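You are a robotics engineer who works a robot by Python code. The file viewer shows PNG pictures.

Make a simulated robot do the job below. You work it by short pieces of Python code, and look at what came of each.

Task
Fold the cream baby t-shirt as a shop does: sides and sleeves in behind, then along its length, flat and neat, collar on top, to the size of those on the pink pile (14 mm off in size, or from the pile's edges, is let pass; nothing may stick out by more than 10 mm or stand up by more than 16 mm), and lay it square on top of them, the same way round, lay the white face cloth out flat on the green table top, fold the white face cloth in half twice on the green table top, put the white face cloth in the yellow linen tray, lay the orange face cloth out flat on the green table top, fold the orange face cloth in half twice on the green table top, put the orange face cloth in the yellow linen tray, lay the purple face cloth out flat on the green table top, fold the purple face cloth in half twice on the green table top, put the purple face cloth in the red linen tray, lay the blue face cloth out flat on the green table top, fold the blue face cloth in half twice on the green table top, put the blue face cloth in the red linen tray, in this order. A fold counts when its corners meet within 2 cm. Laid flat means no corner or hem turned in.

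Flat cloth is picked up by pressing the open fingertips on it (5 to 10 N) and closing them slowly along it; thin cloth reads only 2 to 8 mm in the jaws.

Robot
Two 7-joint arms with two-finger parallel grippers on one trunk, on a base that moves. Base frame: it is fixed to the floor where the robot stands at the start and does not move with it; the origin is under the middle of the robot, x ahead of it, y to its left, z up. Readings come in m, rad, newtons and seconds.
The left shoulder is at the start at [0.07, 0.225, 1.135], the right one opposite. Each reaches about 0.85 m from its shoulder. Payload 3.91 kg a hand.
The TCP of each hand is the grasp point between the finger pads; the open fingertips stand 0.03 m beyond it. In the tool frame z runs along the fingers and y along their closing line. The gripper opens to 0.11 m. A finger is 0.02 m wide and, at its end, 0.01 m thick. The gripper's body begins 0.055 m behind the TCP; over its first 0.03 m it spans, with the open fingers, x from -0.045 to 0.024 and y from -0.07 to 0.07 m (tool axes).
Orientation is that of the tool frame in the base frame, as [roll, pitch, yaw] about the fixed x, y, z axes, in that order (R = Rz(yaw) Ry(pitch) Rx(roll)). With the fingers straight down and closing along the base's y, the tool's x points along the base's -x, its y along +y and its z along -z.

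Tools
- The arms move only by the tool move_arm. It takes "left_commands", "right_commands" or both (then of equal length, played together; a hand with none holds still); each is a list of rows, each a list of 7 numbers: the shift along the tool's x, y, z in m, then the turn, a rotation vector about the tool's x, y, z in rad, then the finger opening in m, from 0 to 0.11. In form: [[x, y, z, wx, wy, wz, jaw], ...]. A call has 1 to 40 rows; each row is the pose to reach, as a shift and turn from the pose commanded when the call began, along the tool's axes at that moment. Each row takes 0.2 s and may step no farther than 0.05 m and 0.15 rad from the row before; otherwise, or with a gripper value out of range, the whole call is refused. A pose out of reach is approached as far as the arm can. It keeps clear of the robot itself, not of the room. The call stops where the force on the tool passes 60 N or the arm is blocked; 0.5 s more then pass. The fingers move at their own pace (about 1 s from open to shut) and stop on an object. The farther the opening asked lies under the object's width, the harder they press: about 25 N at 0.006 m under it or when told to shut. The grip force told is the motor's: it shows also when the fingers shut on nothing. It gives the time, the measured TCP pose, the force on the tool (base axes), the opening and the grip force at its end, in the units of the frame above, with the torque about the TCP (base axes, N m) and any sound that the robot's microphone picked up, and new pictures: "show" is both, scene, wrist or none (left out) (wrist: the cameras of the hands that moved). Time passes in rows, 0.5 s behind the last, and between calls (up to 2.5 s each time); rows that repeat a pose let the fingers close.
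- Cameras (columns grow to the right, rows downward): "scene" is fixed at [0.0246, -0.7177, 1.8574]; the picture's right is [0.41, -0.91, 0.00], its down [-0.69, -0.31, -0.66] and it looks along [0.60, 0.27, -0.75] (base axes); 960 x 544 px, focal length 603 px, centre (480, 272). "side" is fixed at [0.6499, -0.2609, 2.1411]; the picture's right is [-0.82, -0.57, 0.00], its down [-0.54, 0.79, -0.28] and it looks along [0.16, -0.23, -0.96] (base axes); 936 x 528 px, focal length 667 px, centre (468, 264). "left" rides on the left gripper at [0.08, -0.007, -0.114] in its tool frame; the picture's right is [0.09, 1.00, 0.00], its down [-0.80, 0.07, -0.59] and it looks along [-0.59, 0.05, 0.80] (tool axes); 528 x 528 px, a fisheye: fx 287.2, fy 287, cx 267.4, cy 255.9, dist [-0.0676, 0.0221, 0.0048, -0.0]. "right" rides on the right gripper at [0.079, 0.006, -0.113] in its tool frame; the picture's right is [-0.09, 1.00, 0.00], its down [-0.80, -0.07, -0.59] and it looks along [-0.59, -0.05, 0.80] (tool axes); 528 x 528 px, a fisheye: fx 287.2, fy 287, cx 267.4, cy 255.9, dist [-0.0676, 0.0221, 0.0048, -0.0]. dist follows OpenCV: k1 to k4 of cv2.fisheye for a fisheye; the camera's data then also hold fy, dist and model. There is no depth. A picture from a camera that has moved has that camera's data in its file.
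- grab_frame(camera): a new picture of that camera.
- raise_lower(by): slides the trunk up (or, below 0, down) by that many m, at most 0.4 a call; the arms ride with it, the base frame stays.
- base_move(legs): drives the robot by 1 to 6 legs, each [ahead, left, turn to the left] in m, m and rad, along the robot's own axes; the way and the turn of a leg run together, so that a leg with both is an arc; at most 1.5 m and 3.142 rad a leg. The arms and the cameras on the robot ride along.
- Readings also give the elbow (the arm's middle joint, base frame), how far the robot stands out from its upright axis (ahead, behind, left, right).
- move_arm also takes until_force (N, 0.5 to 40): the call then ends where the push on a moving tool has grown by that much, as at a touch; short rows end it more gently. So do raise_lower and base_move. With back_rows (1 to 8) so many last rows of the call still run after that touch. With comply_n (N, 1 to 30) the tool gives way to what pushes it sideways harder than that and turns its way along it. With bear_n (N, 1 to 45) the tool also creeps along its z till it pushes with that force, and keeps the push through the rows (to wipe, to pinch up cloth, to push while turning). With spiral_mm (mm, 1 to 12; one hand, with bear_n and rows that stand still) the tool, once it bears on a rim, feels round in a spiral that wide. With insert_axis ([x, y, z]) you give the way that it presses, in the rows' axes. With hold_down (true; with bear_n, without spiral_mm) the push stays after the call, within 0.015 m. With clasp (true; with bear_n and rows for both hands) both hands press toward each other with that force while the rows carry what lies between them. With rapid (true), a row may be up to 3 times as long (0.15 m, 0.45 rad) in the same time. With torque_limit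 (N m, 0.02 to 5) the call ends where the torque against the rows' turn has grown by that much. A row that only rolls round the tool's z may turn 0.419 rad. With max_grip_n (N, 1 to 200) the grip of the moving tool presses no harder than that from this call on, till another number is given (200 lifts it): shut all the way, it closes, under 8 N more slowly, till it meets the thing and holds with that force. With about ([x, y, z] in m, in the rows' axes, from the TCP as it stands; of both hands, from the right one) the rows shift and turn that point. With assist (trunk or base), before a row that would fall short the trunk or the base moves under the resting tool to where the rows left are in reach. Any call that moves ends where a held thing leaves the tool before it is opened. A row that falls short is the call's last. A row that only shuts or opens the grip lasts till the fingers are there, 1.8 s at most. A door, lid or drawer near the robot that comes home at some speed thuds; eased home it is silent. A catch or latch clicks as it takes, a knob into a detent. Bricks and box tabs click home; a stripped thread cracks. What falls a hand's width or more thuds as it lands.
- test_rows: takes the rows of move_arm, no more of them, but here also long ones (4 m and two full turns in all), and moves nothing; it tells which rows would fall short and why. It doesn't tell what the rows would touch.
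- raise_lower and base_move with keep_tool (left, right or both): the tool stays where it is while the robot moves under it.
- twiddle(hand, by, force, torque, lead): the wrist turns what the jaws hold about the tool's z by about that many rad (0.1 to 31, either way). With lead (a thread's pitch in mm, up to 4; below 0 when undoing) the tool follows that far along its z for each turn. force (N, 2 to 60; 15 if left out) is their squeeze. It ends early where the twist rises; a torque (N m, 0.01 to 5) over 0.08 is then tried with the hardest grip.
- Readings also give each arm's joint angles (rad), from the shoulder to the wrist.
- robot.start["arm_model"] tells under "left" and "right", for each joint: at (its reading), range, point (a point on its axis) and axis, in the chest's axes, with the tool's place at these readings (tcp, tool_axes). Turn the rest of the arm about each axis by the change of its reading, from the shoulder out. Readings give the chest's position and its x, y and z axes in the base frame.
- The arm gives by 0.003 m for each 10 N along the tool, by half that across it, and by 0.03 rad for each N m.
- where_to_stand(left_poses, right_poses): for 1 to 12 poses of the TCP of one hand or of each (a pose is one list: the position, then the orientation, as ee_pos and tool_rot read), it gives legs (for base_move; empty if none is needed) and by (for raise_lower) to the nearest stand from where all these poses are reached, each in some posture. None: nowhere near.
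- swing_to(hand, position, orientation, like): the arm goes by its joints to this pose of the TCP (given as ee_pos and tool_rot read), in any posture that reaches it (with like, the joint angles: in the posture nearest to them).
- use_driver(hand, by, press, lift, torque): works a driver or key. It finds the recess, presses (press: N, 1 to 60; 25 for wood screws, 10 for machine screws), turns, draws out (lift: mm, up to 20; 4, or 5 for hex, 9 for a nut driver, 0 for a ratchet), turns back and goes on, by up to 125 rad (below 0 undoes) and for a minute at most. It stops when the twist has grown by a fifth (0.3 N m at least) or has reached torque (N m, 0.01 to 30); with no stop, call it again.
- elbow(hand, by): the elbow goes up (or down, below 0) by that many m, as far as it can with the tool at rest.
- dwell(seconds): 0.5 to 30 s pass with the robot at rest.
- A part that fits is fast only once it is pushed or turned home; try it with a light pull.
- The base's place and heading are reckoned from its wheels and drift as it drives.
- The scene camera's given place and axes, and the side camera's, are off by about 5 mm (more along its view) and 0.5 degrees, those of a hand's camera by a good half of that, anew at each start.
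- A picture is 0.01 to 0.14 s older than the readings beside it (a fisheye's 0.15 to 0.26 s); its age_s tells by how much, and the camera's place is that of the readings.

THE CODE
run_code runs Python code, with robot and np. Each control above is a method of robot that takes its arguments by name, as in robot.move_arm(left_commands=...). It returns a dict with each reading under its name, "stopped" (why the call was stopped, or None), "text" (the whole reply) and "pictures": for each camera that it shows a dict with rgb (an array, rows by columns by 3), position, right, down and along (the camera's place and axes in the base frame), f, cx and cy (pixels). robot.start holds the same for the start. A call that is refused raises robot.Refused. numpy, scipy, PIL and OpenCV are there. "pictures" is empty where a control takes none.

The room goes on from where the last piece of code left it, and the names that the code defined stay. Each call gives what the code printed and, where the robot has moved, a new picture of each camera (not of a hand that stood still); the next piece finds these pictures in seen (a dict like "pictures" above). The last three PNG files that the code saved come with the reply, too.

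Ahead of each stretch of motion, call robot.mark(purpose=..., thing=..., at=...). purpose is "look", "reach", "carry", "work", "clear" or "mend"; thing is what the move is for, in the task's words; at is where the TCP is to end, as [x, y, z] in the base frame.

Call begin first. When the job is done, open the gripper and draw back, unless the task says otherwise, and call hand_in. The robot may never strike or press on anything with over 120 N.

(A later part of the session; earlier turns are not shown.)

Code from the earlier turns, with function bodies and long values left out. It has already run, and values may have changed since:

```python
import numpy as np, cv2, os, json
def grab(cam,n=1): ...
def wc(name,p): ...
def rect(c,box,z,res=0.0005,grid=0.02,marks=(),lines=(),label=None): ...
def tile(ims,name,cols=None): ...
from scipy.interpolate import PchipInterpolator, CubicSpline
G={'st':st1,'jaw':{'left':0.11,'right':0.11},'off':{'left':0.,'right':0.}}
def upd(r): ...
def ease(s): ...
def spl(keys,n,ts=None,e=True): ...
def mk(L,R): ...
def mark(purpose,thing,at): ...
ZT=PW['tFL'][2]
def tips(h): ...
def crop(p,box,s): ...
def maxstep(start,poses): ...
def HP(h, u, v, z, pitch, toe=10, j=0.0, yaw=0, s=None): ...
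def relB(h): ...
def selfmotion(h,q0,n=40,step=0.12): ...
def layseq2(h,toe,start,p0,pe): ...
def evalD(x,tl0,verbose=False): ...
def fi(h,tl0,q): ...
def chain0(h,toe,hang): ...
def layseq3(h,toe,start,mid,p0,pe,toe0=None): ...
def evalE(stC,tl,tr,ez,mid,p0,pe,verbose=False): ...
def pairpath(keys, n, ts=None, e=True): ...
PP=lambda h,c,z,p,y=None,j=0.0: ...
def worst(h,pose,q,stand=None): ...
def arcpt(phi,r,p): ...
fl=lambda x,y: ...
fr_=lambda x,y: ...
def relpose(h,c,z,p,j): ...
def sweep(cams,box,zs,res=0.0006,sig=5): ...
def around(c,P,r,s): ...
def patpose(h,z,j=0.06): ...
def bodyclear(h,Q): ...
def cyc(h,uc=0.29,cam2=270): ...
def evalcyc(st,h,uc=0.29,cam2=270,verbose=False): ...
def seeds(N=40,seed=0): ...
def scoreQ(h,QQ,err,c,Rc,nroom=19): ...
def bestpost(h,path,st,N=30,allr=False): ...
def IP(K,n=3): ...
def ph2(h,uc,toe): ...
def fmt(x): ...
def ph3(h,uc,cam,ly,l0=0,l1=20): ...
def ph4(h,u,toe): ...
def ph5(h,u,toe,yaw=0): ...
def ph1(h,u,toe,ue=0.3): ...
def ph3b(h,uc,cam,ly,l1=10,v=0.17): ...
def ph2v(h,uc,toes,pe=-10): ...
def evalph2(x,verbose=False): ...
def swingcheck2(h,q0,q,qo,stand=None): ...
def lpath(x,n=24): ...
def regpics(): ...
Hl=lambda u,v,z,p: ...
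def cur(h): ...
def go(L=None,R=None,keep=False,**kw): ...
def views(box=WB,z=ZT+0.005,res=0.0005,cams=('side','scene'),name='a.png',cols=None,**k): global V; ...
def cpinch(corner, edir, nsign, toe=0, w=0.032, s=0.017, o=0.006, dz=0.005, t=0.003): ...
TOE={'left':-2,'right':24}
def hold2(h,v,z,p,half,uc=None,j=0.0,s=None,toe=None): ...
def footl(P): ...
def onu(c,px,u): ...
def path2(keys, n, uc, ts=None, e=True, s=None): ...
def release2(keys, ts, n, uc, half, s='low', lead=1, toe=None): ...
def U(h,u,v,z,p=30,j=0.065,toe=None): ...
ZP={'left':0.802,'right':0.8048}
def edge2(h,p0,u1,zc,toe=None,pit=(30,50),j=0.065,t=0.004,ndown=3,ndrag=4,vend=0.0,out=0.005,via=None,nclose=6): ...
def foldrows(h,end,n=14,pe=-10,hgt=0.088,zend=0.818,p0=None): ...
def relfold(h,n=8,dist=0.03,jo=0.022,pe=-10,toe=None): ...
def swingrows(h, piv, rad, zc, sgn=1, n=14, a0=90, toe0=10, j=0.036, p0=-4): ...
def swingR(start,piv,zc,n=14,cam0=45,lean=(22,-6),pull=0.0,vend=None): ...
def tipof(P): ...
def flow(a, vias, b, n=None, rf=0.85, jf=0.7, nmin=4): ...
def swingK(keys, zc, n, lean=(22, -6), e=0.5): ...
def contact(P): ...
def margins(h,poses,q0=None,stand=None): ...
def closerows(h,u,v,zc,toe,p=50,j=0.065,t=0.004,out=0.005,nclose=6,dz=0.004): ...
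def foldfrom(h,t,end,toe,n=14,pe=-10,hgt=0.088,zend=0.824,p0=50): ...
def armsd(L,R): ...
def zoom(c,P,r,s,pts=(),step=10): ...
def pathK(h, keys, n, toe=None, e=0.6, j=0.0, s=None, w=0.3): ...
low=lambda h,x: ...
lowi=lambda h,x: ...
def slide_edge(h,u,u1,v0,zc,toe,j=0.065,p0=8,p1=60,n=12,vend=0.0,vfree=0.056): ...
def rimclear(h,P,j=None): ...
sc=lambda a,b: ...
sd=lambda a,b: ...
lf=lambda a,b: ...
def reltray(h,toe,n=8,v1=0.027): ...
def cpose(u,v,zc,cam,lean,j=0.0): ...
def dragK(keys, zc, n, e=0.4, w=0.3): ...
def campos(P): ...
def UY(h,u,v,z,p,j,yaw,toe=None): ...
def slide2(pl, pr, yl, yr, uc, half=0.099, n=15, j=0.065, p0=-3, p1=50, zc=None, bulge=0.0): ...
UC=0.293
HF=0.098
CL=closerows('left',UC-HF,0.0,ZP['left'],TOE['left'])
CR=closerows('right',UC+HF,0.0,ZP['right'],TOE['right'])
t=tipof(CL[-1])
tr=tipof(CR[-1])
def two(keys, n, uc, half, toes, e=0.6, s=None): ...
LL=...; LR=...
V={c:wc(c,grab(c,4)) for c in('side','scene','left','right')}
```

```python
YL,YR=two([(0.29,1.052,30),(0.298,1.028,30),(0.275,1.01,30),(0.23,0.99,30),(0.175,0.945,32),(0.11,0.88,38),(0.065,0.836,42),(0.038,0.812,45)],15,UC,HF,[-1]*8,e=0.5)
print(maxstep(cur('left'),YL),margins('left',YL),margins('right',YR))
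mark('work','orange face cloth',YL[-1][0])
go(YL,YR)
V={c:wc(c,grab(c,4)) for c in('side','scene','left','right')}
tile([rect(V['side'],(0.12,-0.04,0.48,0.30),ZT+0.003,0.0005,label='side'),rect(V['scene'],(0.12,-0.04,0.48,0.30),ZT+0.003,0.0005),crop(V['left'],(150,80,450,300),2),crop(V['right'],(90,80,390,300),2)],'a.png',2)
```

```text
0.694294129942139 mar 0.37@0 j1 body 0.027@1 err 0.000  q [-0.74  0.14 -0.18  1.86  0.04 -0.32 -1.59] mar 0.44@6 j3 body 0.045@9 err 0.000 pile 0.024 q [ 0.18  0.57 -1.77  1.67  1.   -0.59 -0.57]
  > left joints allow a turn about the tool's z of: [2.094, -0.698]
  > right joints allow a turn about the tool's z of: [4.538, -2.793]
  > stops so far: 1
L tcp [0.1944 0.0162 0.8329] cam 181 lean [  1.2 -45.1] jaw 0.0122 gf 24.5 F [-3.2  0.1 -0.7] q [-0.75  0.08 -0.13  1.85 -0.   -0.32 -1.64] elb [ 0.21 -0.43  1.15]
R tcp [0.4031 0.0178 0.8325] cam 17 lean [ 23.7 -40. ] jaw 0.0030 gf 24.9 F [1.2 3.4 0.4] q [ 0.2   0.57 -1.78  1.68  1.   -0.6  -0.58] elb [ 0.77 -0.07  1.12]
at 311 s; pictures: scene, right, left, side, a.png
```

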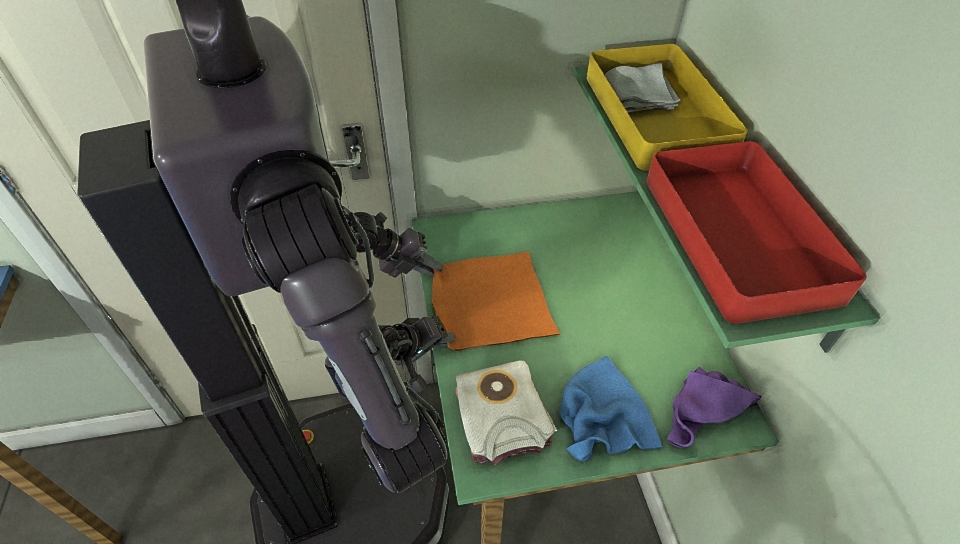

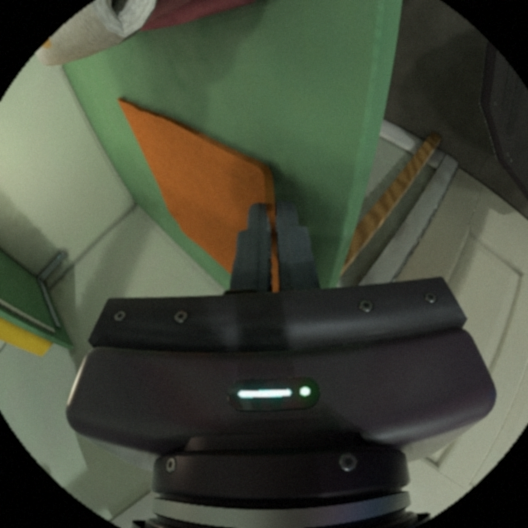

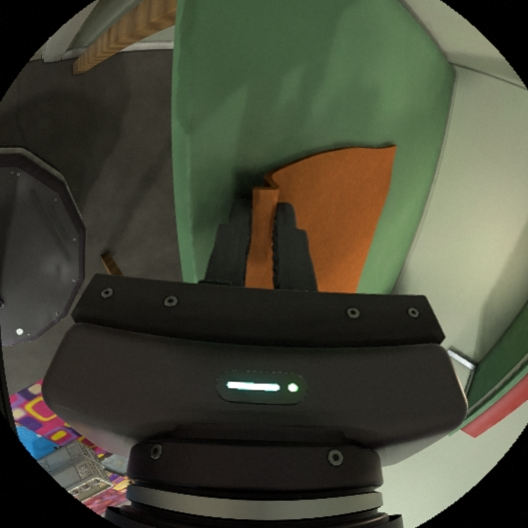

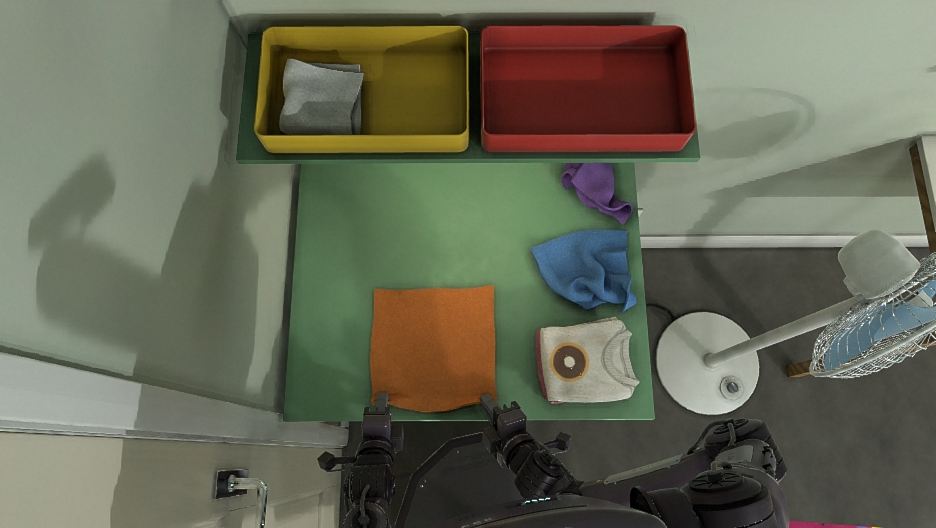

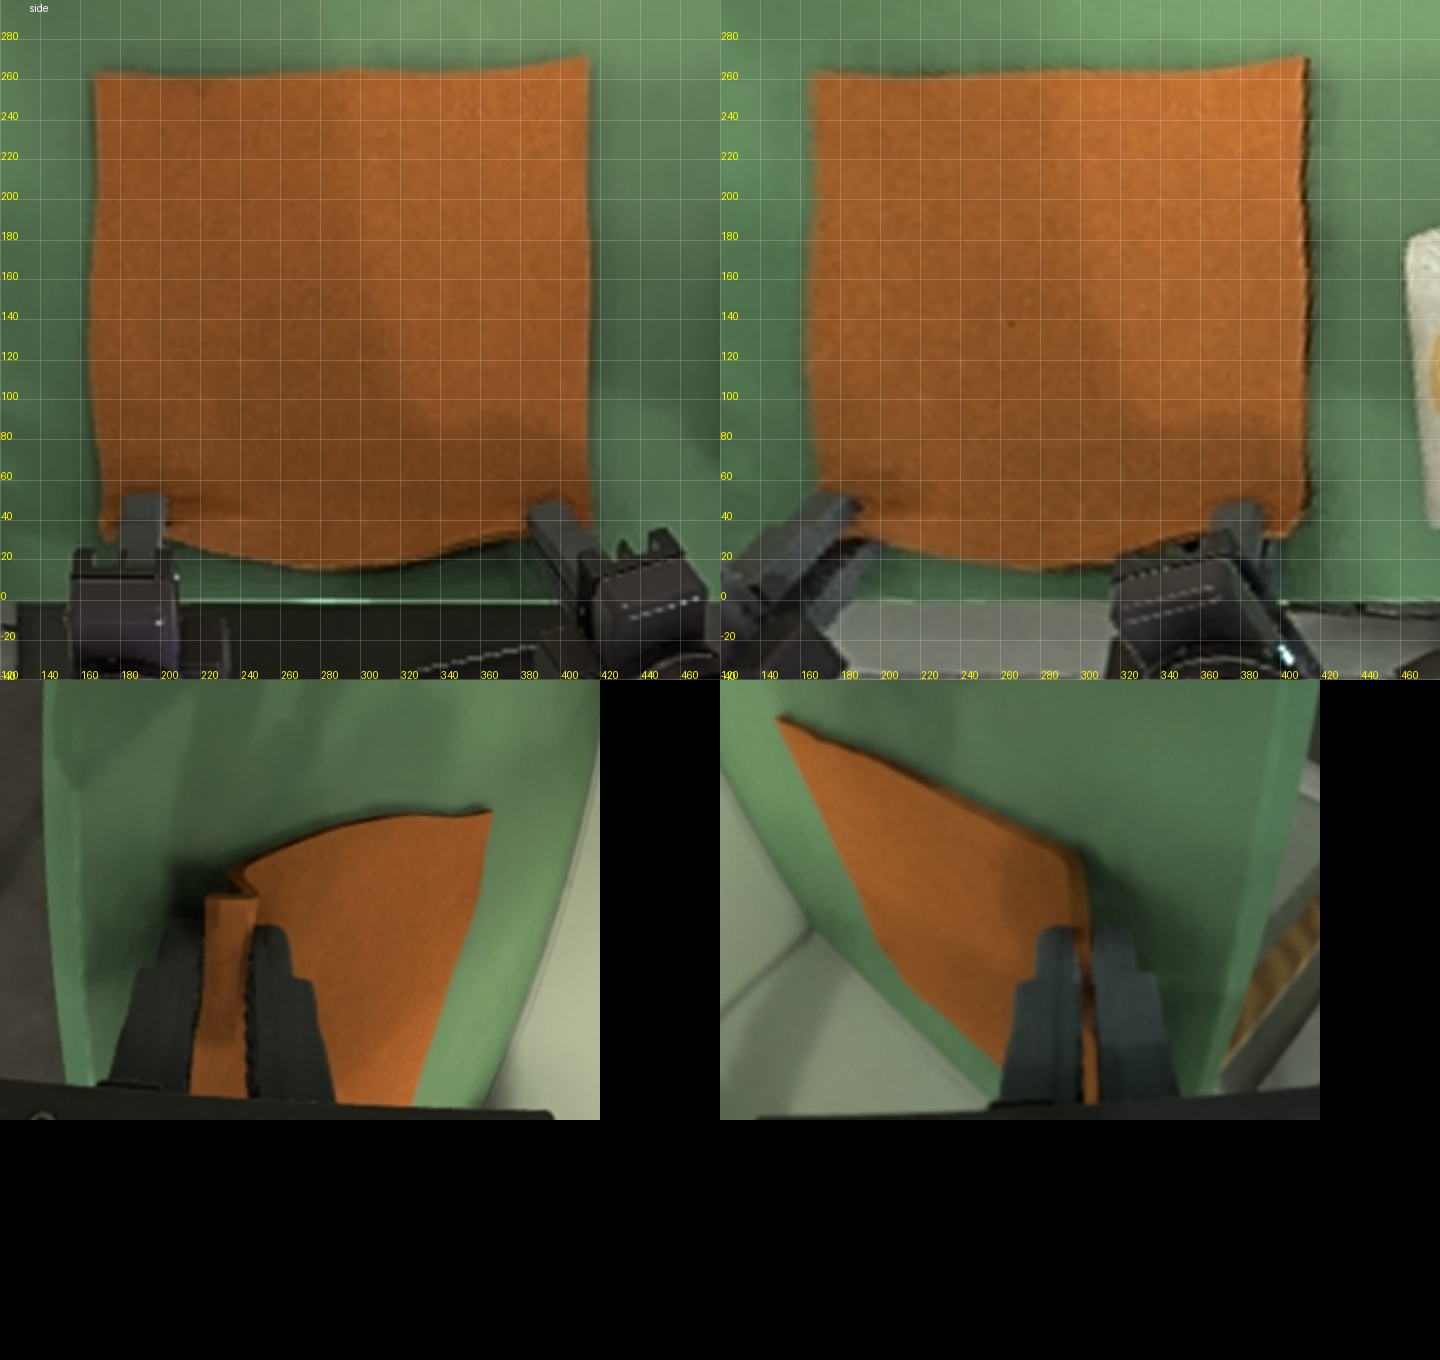

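```python
TOE['left']=-1
def rellay(h,n=7):
    tt=tips(h)[1 if h=='left' else 2];u,v,z=tt;j0=G['st'][h+'_opening']
    K=np.array([(v,z,45,j0),(v-0.005,z,45,max(j0+0.004,0.012)),(v-0.026,z-0.001,45,0.026),(-0.012,z-0.003,45,0.04),(-0.024,z-0.02,45,0.058)])
    f=PchipInterpolator([0,1.5,3.5,5,7],K)(np.arange(1,n+1)*7/n)
    P=[HP(h,u,x[0],x[1],x[2],TOE[h],x[3],0,'low') for x in f]
    return [(p,R,max(0.018,P[min(i+1,n-1)][2])) for i,(p,R,j) in enumerate(P)]
Lr,Rr=rellay('left'),rellay('right')
for a,b in zip(Lr,Rr):print(np.round(low('left',a),3),np.round(low('right',b),3),round(a[2],3))
print(margins('left',Lr),margins('right',Rr))
mark('clear','orange face cloth',Lr[-1][0])
go(Lr,Rr)
V={c:wc(c,grab(c,4)) for c in('side','scene','left','right')}
tile([rect(V['side'],(0.12,-0.04,0.48,0.30),ZT+0.003,0.0005,label='side'),rect(V['scene'],(0.12,-0.04,0.48,0.30),ZT+0.003,0.0005),crop(V['left'],(150,80,450,300),2.2),crop(V['right'],(90,80,390,300),2.2)],'a.png',2);print(tips('left'),tips('right'))
```

```text
[0.194 0.023 0.8  ] [0.391 0.024 0.803] 0.018
[0.194 0.017 0.8  ] [0.391 0.019 0.803] 0.023
[0.194 0.005 0.798] [0.391 0.007 0.802] 0.03
[ 0.194 -0.009  0.796] [ 0.391 -0.007  0.801] 0.04
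[ 0.194 -0.021  0.795] [ 0.391 -0.021  0.8  ] 0.049
[ 0.194 -0.029  0.789] [ 0.391 -0.029  0.794] 0.058
[ 0.194 -0.03   0.781] [ 0.391 -0.03   0.786] 0.058
mar 0.29@5 j0 body 0.042@0 err 0.000  q [-0.85  0.1  -0.11  1.88 -0.01 -0.24 -1.63] mar 0.35@5 j4 body 0.060@6 err 0.000 pile 0.038 q [ 0.13  0.53 -1.83  1.66  1.11 -0.57 -0.63]
  > left joints allow a turn about the tool's z of: [2.094, -0.873]
  > right joints allow a turn about the tool's z of: [4.538, -2.618]
  > stops so far: 1
L tcp [ 0.1955 -0.0236  0.8293] cam 181 lean [  1.1 -45.2] jaw 0.0580 gf 0.0 F [-3.  -1.1 -2.6] q [-0.85  0.11 -0.12  1.88 -0.01 -0.23 -1.62] elb [ 0.21 -0.46  1.17]
R tcp [ 0.4041 -0.0227  0.8313] cam 17 lean [ 24.1 -40.5] jaw 0.0578 gf 0.0 F [ 0.1  1.  -1.2] q [ 0.13  0.53 -1.84  1.65  1.13 -0.56 -0.63] elb [ 0.76 -0.09  1.11]
[[ 0.1951 -0.0288  0.7816]
 [ 0.195  -0.0228  0.7876]
 [ 0.1947  0.0181  0.8287]
 [ 0.1947  0.0241  0.8348]] [[ 0.3922  0.0232  0.8386]
 [ 0.3921  0.0172  0.8326]
 [ 0.3915 -0.0236  0.7916]
 [ 0.3914 -0.0296  0.7856]]
at 314 s; pictures: scene, right, left, side, a.png
```

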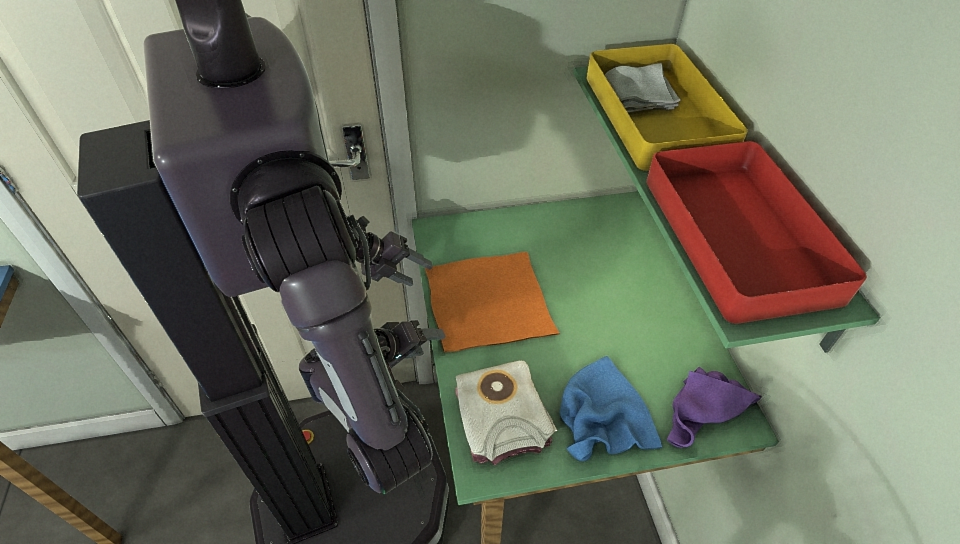

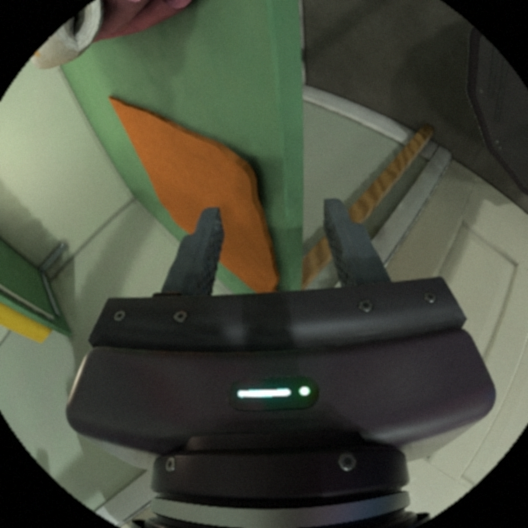

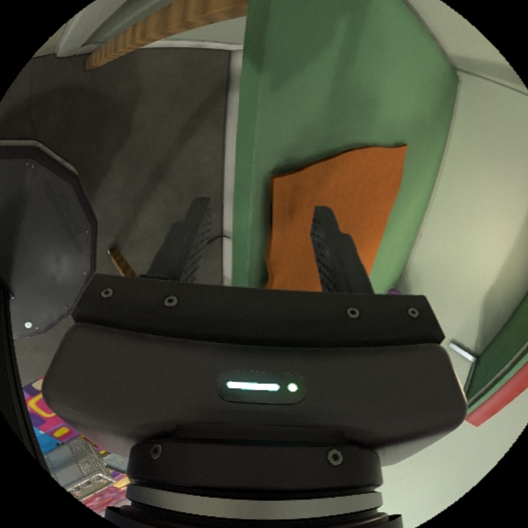

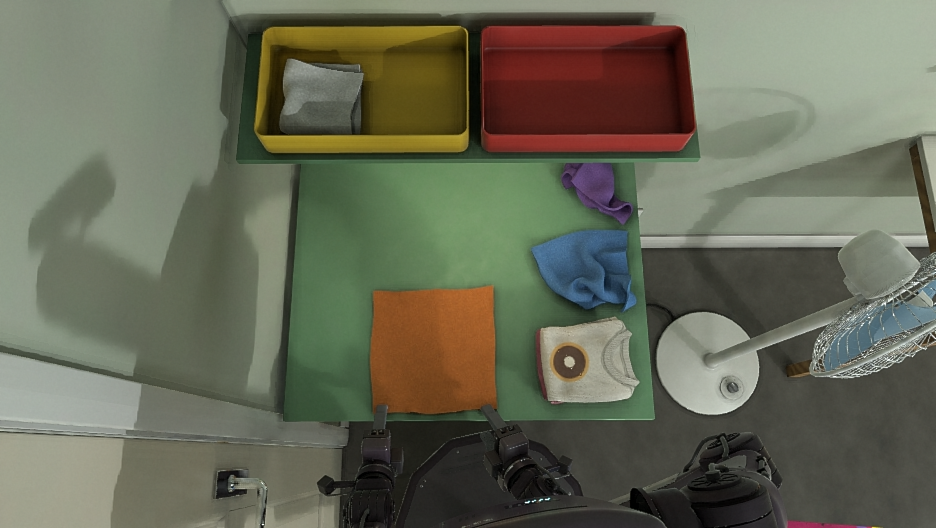

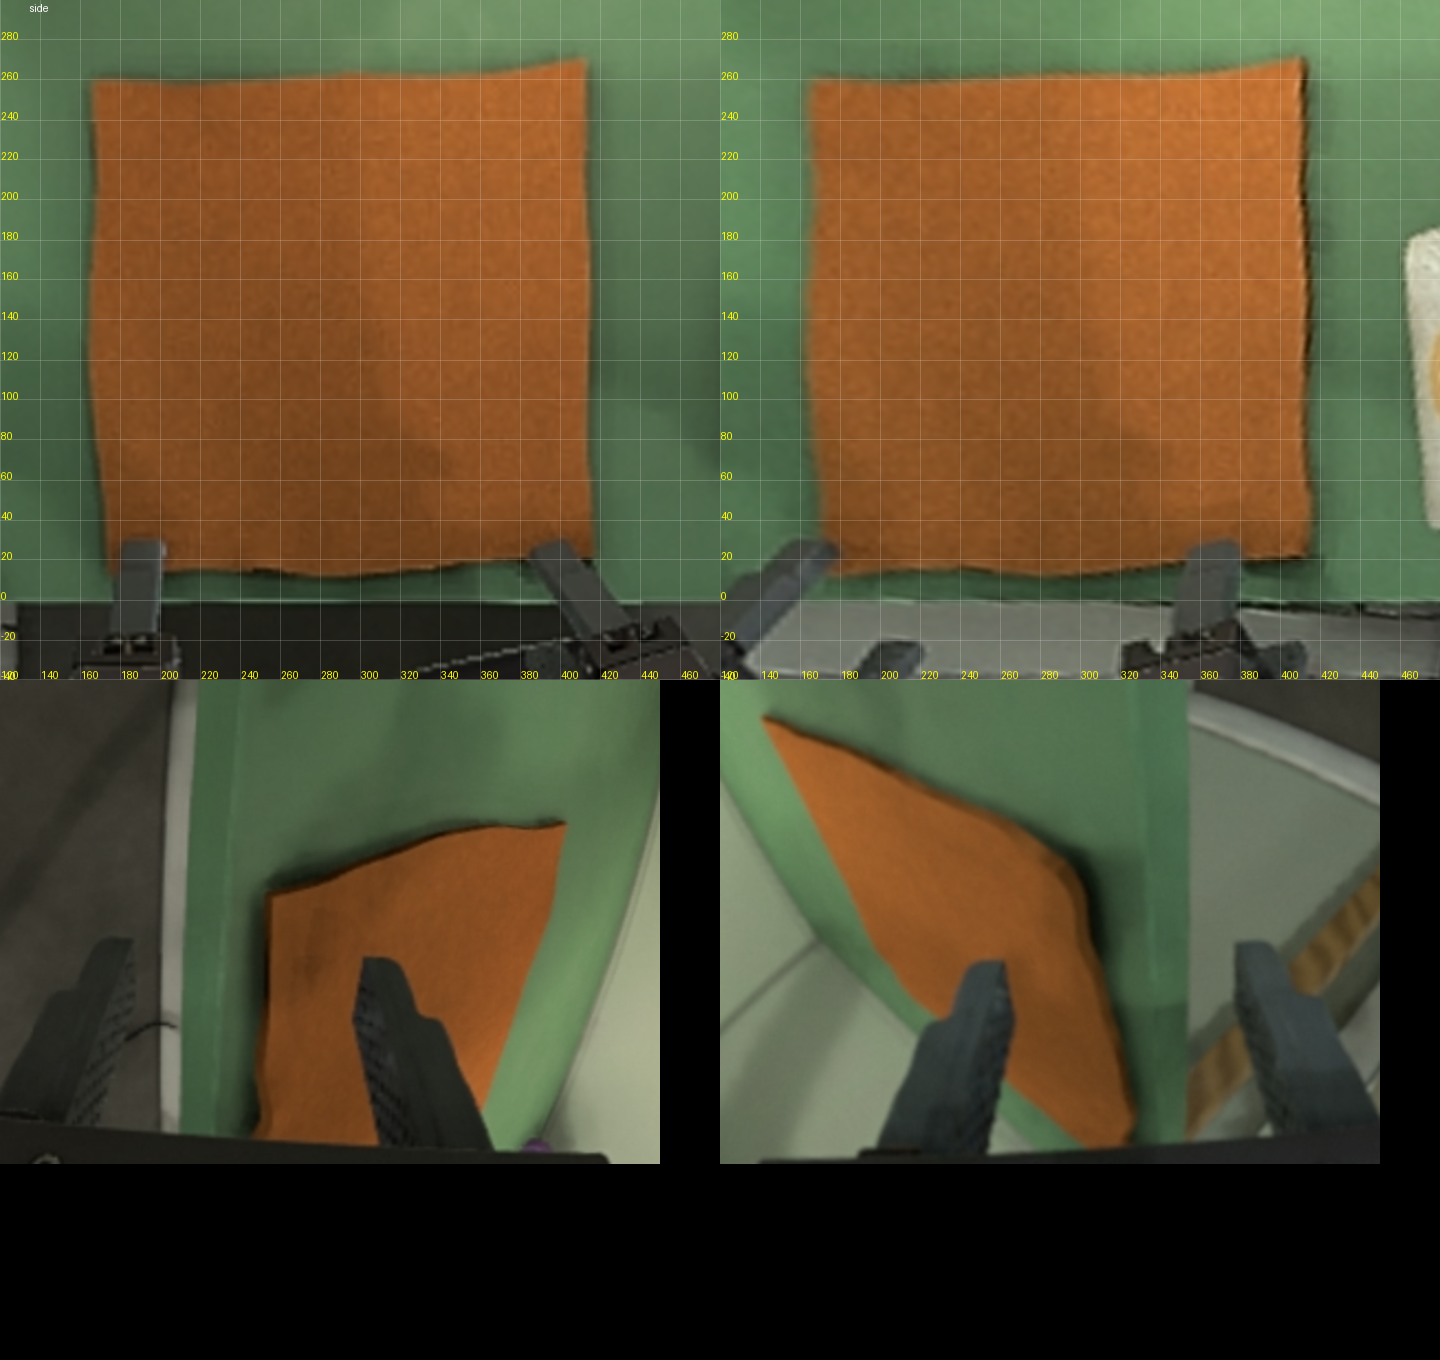

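```python
upd(robot.dwell(seconds=0.8))
def edge3(h,p0,u1,p1,j=0.075,pa=41,ndown=3,ndrag=4):
    zc=ZP[h];o=spl([cur(h),U(h,*p0,zc+0.008,pa+1,j),U(h,*p0,zc,pa,j)],ndown)
    for i in range(1,ndrag+1):
        s=ease(i/ndrag);o.append(U(h,p0[0]+(u1-p0[0])*s,p0[1]*(1-s),zc,pa+(p1-pa)*s,j-(j-0.06)*s**2))
    return o
EL=edge3('left',(0.194,0.036),0.196,57,ndown=4,ndrag=5);ER=edge3('right',(0.395,0.0455),0.396,50,ndown=4,ndrag=5)
CL=closerows('left',0.196,0.0,ZP['left'],TOE['left'],p=57,j=0.06);CR=closerows('right',0.396,0.0,ZP['right'],TOE['right'],j=0.06)
for a,b in zip(EL,ER):print(np.round(lowi('left',a),3),np.round(lowi('right',b),3),round(a[2],3))
print(margins('left',EL+CL),margins('right',ER+CR),maxstep(cur('left'),EL+CL))
assert all(lowi(h,x)[1]<-0.006 for h,X in(('left',EL),('right',ER)) for x in X)
mark('reach','orange face cloth',CL[-1][0])
go(EL+CL,ER+CR)
V={c:wc(c,grab(c,4)) for c in('side','scene','left','right')}
tile([rect(V['side'],(0.12,-0.06,0.48,0.28),ZT+0.003,0.0005,label='side'),rect(V['scene'],(0.12,-0.06,0.48,0.28),ZT+0.003,0.0005),crop(V['left'],(150,80,450,300),2.2),crop(V['right'],(90,80,390,300),2.2)],'a.png',2)
```

```text
[ 0.195 -0.022  0.78 ] [ 0.393 -0.018  0.785] 0.064
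[ 0.194 -0.02   0.769] [ 0.394 -0.012  0.774] 0.073
[ 0.194 -0.02   0.758] [ 0.395 -0.01   0.762] 0.075
[ 0.194 -0.021  0.753] [ 0.395 -0.011  0.756] 0.075
[ 0.194 -0.023  0.751] [ 0.395 -0.015  0.755] 0.075
[ 0.195 -0.027  0.749] [ 0.395 -0.023  0.754] 0.073
[ 0.195 -0.03   0.748] [ 0.396 -0.031  0.755] 0.069
[ 0.196 -0.032  0.75 ] [ 0.396 -0.037  0.757] 0.063
[ 0.196 -0.033  0.752] [ 0.396 -0.039  0.759] 0.06
mar 0.30@17 j0 body 0.042@3 err 0.000  q [-0.85  0.11 -0.12  1.74 -0.02  0.11 -1.62] mar 0.26@13 j4 body 0.054@8 err 0.000 pile 0.046 q [ 0.11  0.49 -1.86  1.56  1.2  -0.49 -0.66] 0.5904199526746526
  > left joints allow a turn about the tool's z of: [1.92, -1.222]
  > right joints allow a turn about the tool's z of: [4.538, -2.443]
  > stops so far: 1
L tcp [ 0.1965 -0.031   0.8211] cam 181 lean [  0.7 -56.8] jaw 0.0112 gf 25.3 F [-1.4 -0.8 -3.8] q [-0.85  0.12 -0.12  1.74 -0.02  0.11 -1.61] elb [ 0.21 -0.46  1.17]
R tcp [ 0.4083 -0.0271  0.8248] cam 19 lean [ 23.8 -44.4] jaw 0.0036 gf 6.3 F [ 1.5  1.6 -1.8] q [ 0.1   0.48 -1.86  1.56  1.21 -0.49 -0.67] elb [ 0.75 -0.1   1.11]
at 324 s; pictures: scene, right, left, side, a.png
```

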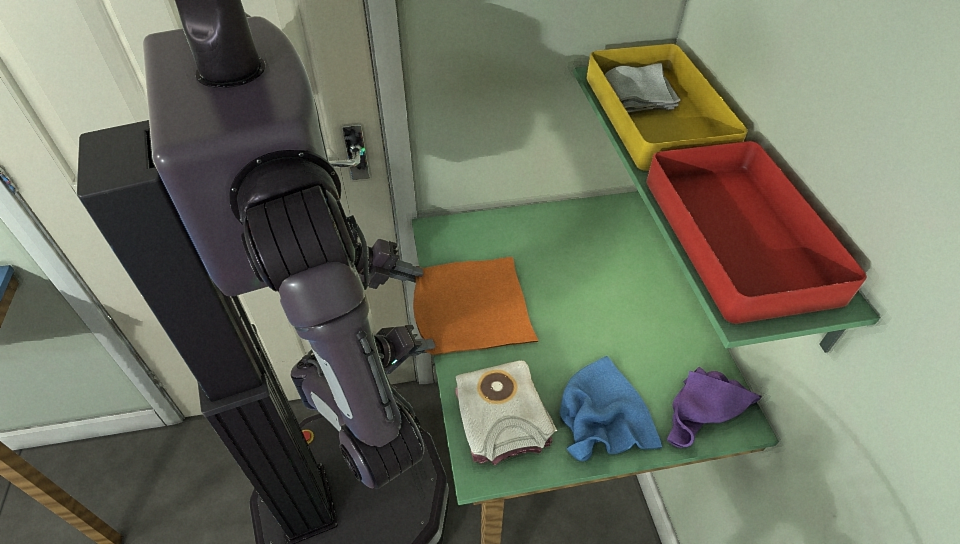

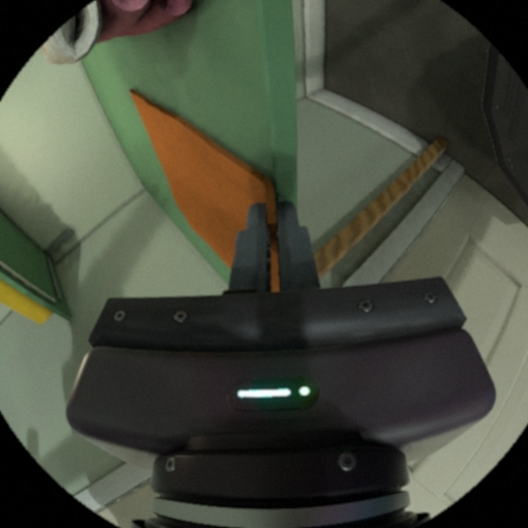

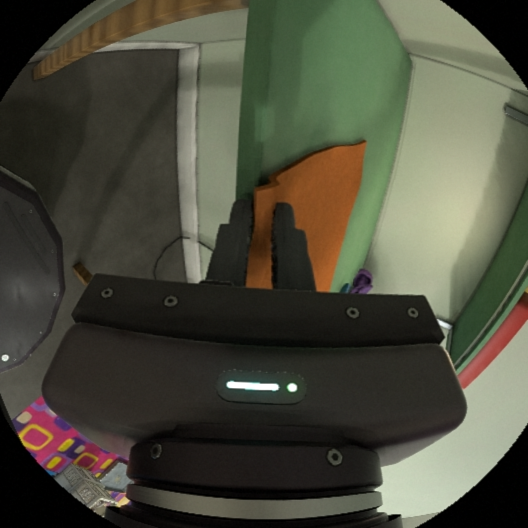

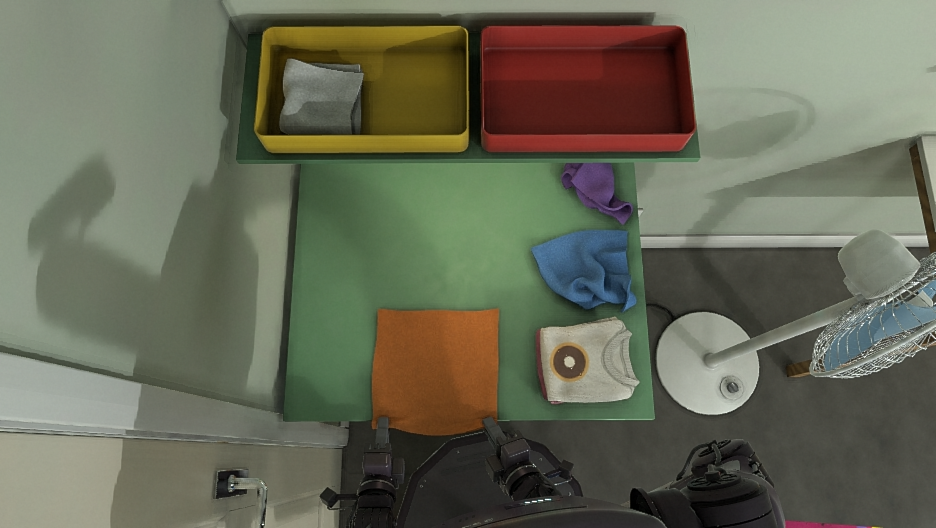

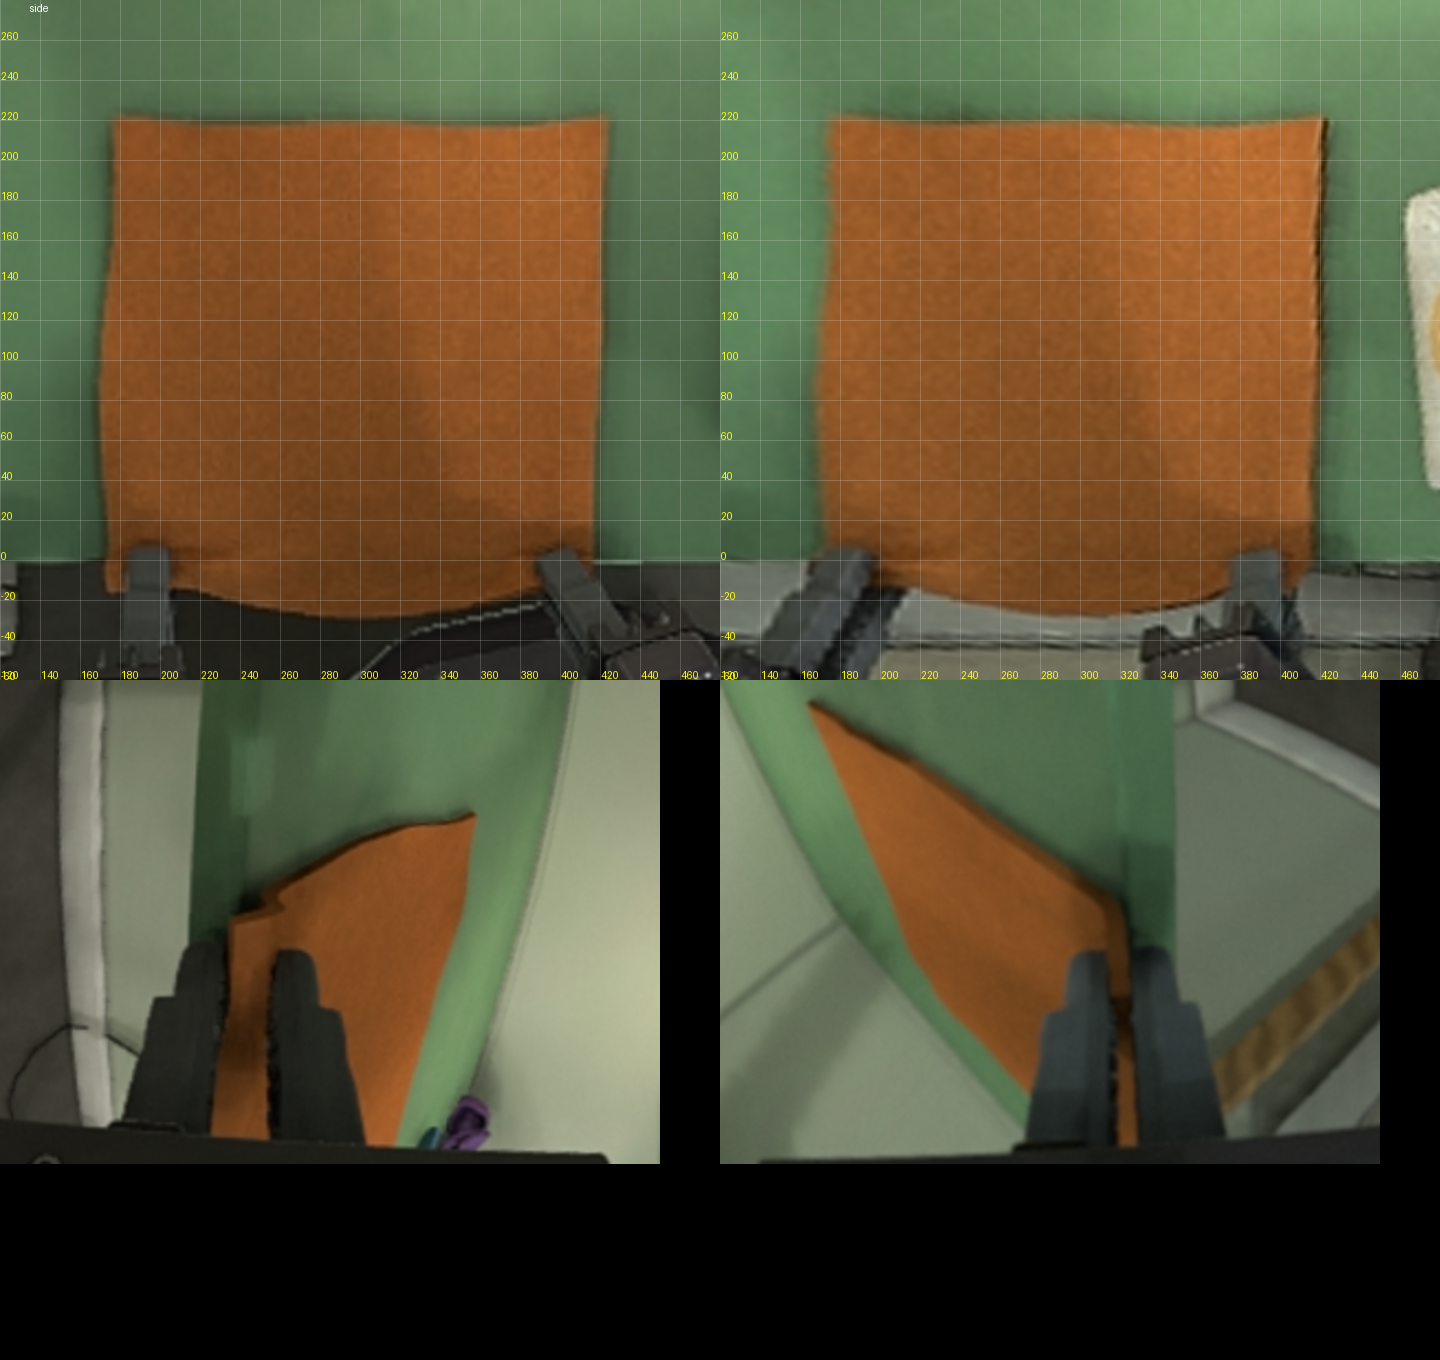

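```python
FL=foldfrom('left',tipof(cur('left')),(0.2005,0.194),-1,n=15,p0=57);FR=foldfrom('right',tipof(cur('right')),(0.4005,0.194),24,n=15,p0=50)
print(maxstep(cur('left'),FL),margins('left',FL),margins('right',FR))
mark('work','orange face cloth',FL[-1][0])
go(FL,FR)
V={c:wc(c,grab(c,4)) for c in('side','scene','left','right')}
tile([rect(V['side'],(0.12,0.04,0.48,0.28),ZT+0.003,0.0005,label='side'),rect(V['scene'],(0.12,0.04,0.48,0.28),ZT+0.003,0.0005),crop(V['left'],(120,80,420,300),2.2),crop(V['right'],(120,80,420,300),2.2)],'a.png',2)
```

```text
1.132851609504799 mar 0.27@2 j0 body 0.019@14 err 0.000  q [ 0.35 -0.08 -0.27  1.08  0.24 -1.62 -1.74] mar 0.27@0 j4 body 0.022@5 err 0.000 pile 0.031 q [ 0.66  0.48 -1.05  1.16 -1.12 -0.24  0.55]
Traceback (most recent call last):
  File "code198", line 4, in <module>
    go(FL,FR)
    ~~^^^^^^^
  File "code126", line 7, in go
    r=_go0(L,R,**kw)
  File "code16", line 58, in go
    r=robot.move_arm(**a,**kw);upd(r)
Refused: row 8 steps farther than a row can; nothing moved
at 324 s; pictures: scene, side
```

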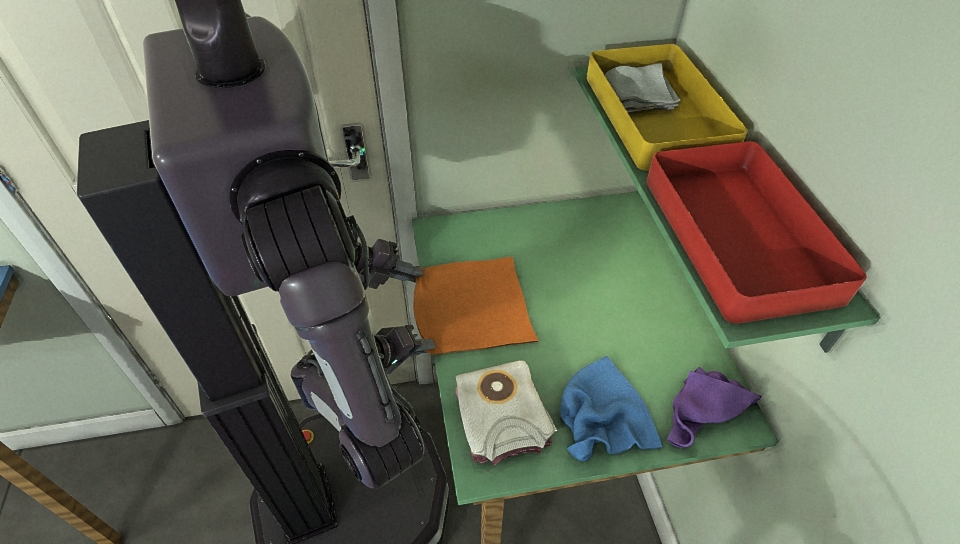

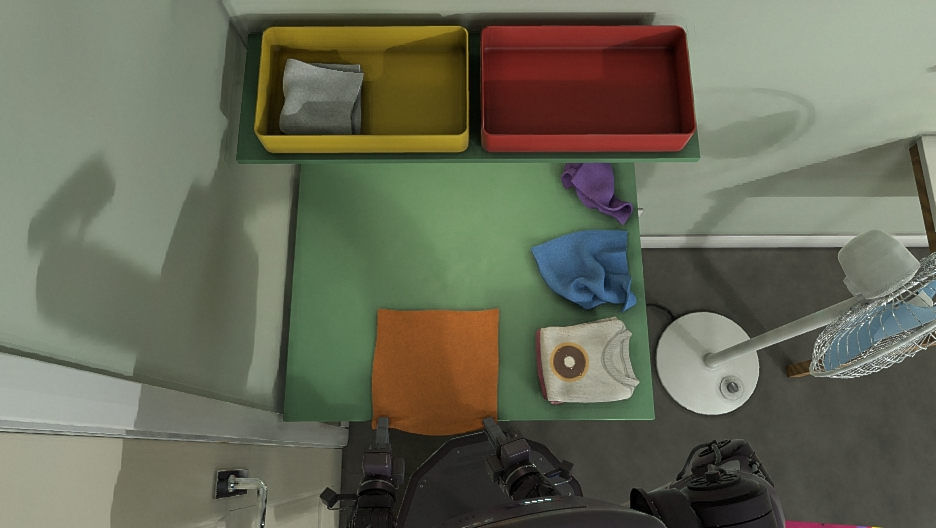

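```python
FL=foldfrom('left',tipof(cur('left')),(0.2005,0.194),-1,n=17,p0=57);FR=foldfrom('right',tipof(cur('right')),(0.4005,0.194),24,n=17,p0=50)
print(maxstep(cur('left'),FL))
mark('work','orange face cloth',FL[-1][0])
go(FL,FR)
V={c:wc(c,grab(c,4)) for c in('side','scene','left','right')}
tile([rect(V['side'],(0.12,0.04,0.48,0.28),ZT+0.003,0.0005,label='side'),rect(V['scene'],(0.12,0.04,0.48,0.28),ZT+0.003,0.0005),crop(V['left'],(120,80,420,300),2.2),crop(V['right'],(120,80,420,300),2.2)],'a.png',2)
```

```text
1.0259286025064813
  > left joints allow a turn about the tool's z of: [3.142, -1.571]
  > right joints allow a turn about the tool's z of: [3.142, -4.363]
  > stops so far: 1
L tcp [0.201  0.2001 0.8532] cam 180 lean [1.1 9.8] jaw 0.0040 gf 8.3 F [-2.1 -0.5 -2.3] q [ 0.32 -0.07 -0.27  1.13  0.17 -1.62 -1.68] elb [ 0.2  -0.13  1.1 ]
R tcp [0.4123 0.1993 0.8501] cam 356 lean [23.9  9.3] jaw 0.0034 gf 6.5 F [0.7 1.1 2.3] q [ 0.64  0.48 -1.02  1.2  -1.13 -0.28  0.55] elb [0.72 0.05 1.17]
at 328 s; pictures: scene, right, left, side, a.png
```

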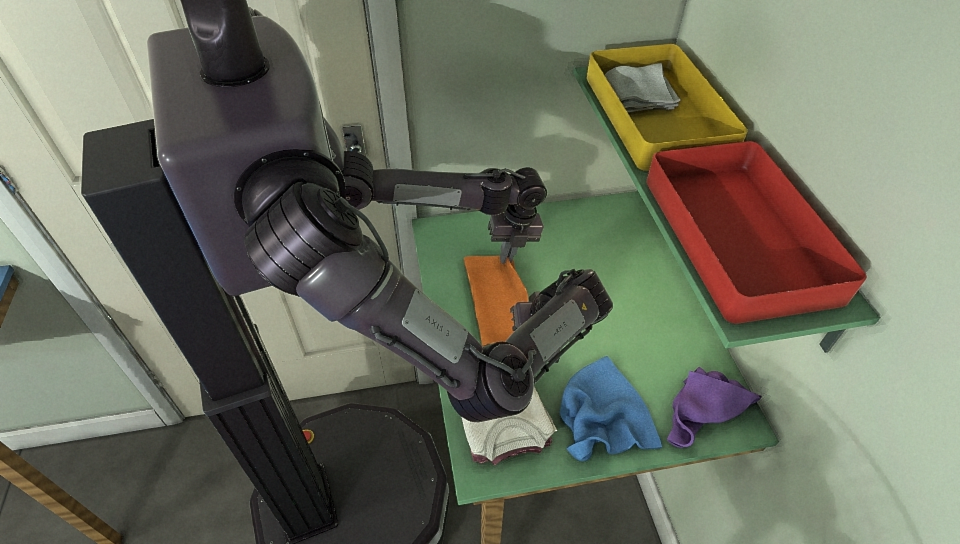

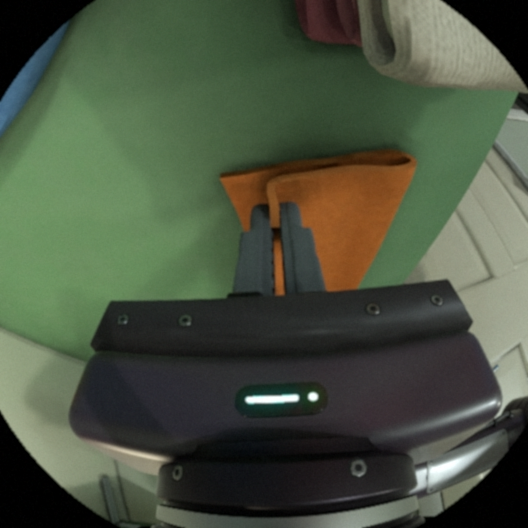

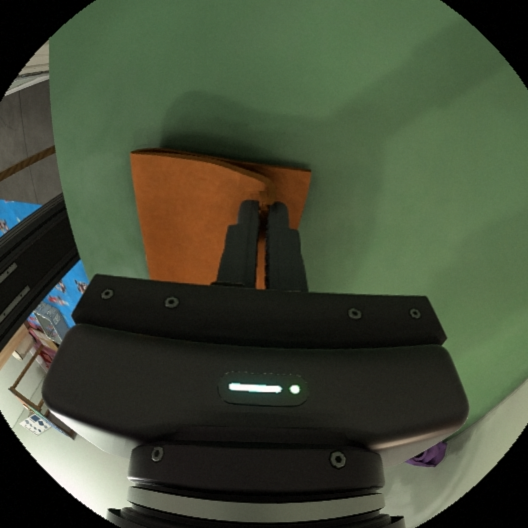

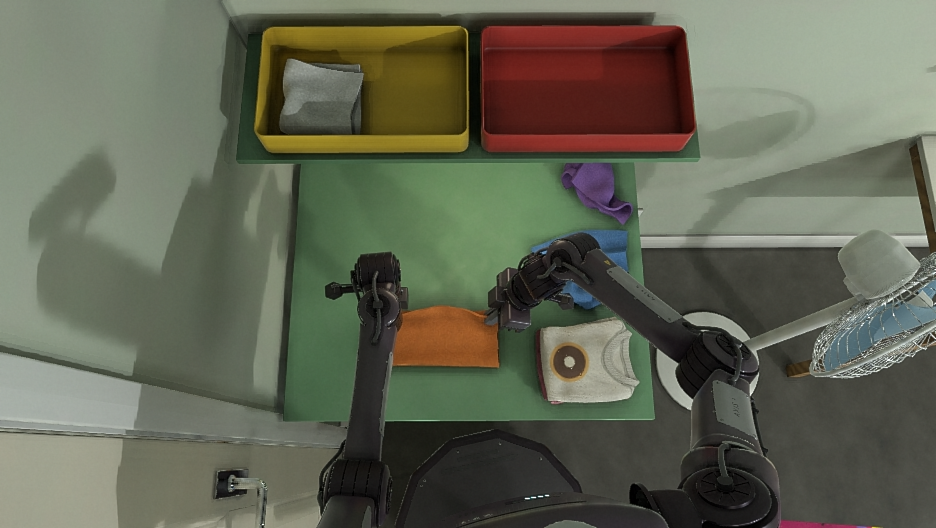

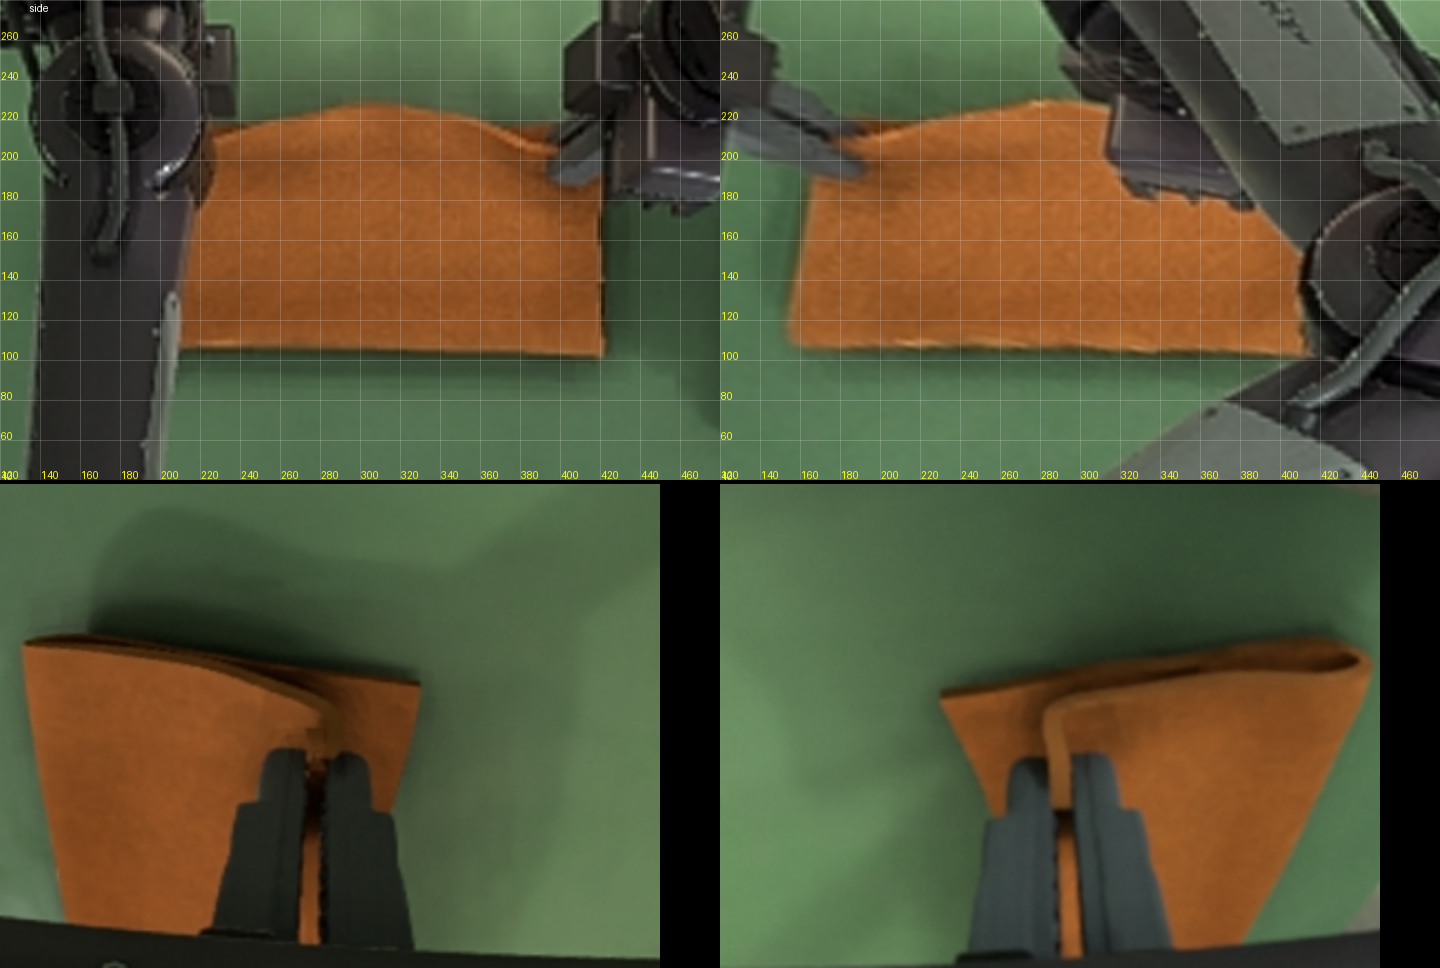

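```python
print(G['jaw'],[round(r_[6],4) for r_ in mk(CL,CR)['right_commands']])
V={c:wc(c,grab(c,8)) for c in('left','right')}
tile([crop(V['left'],(220,150,320,250),8),crop(V['right'],(215,150,315,250),8)],'a.png',2)
```

```text
{'left': 0.0, 'right': 0.0} [0.06, 0.05, 0.04, 0.03, 0.02, 0.01, 0.0, 0.0, 0.0, 0.0]
at 328 s; pictures: a.png
```

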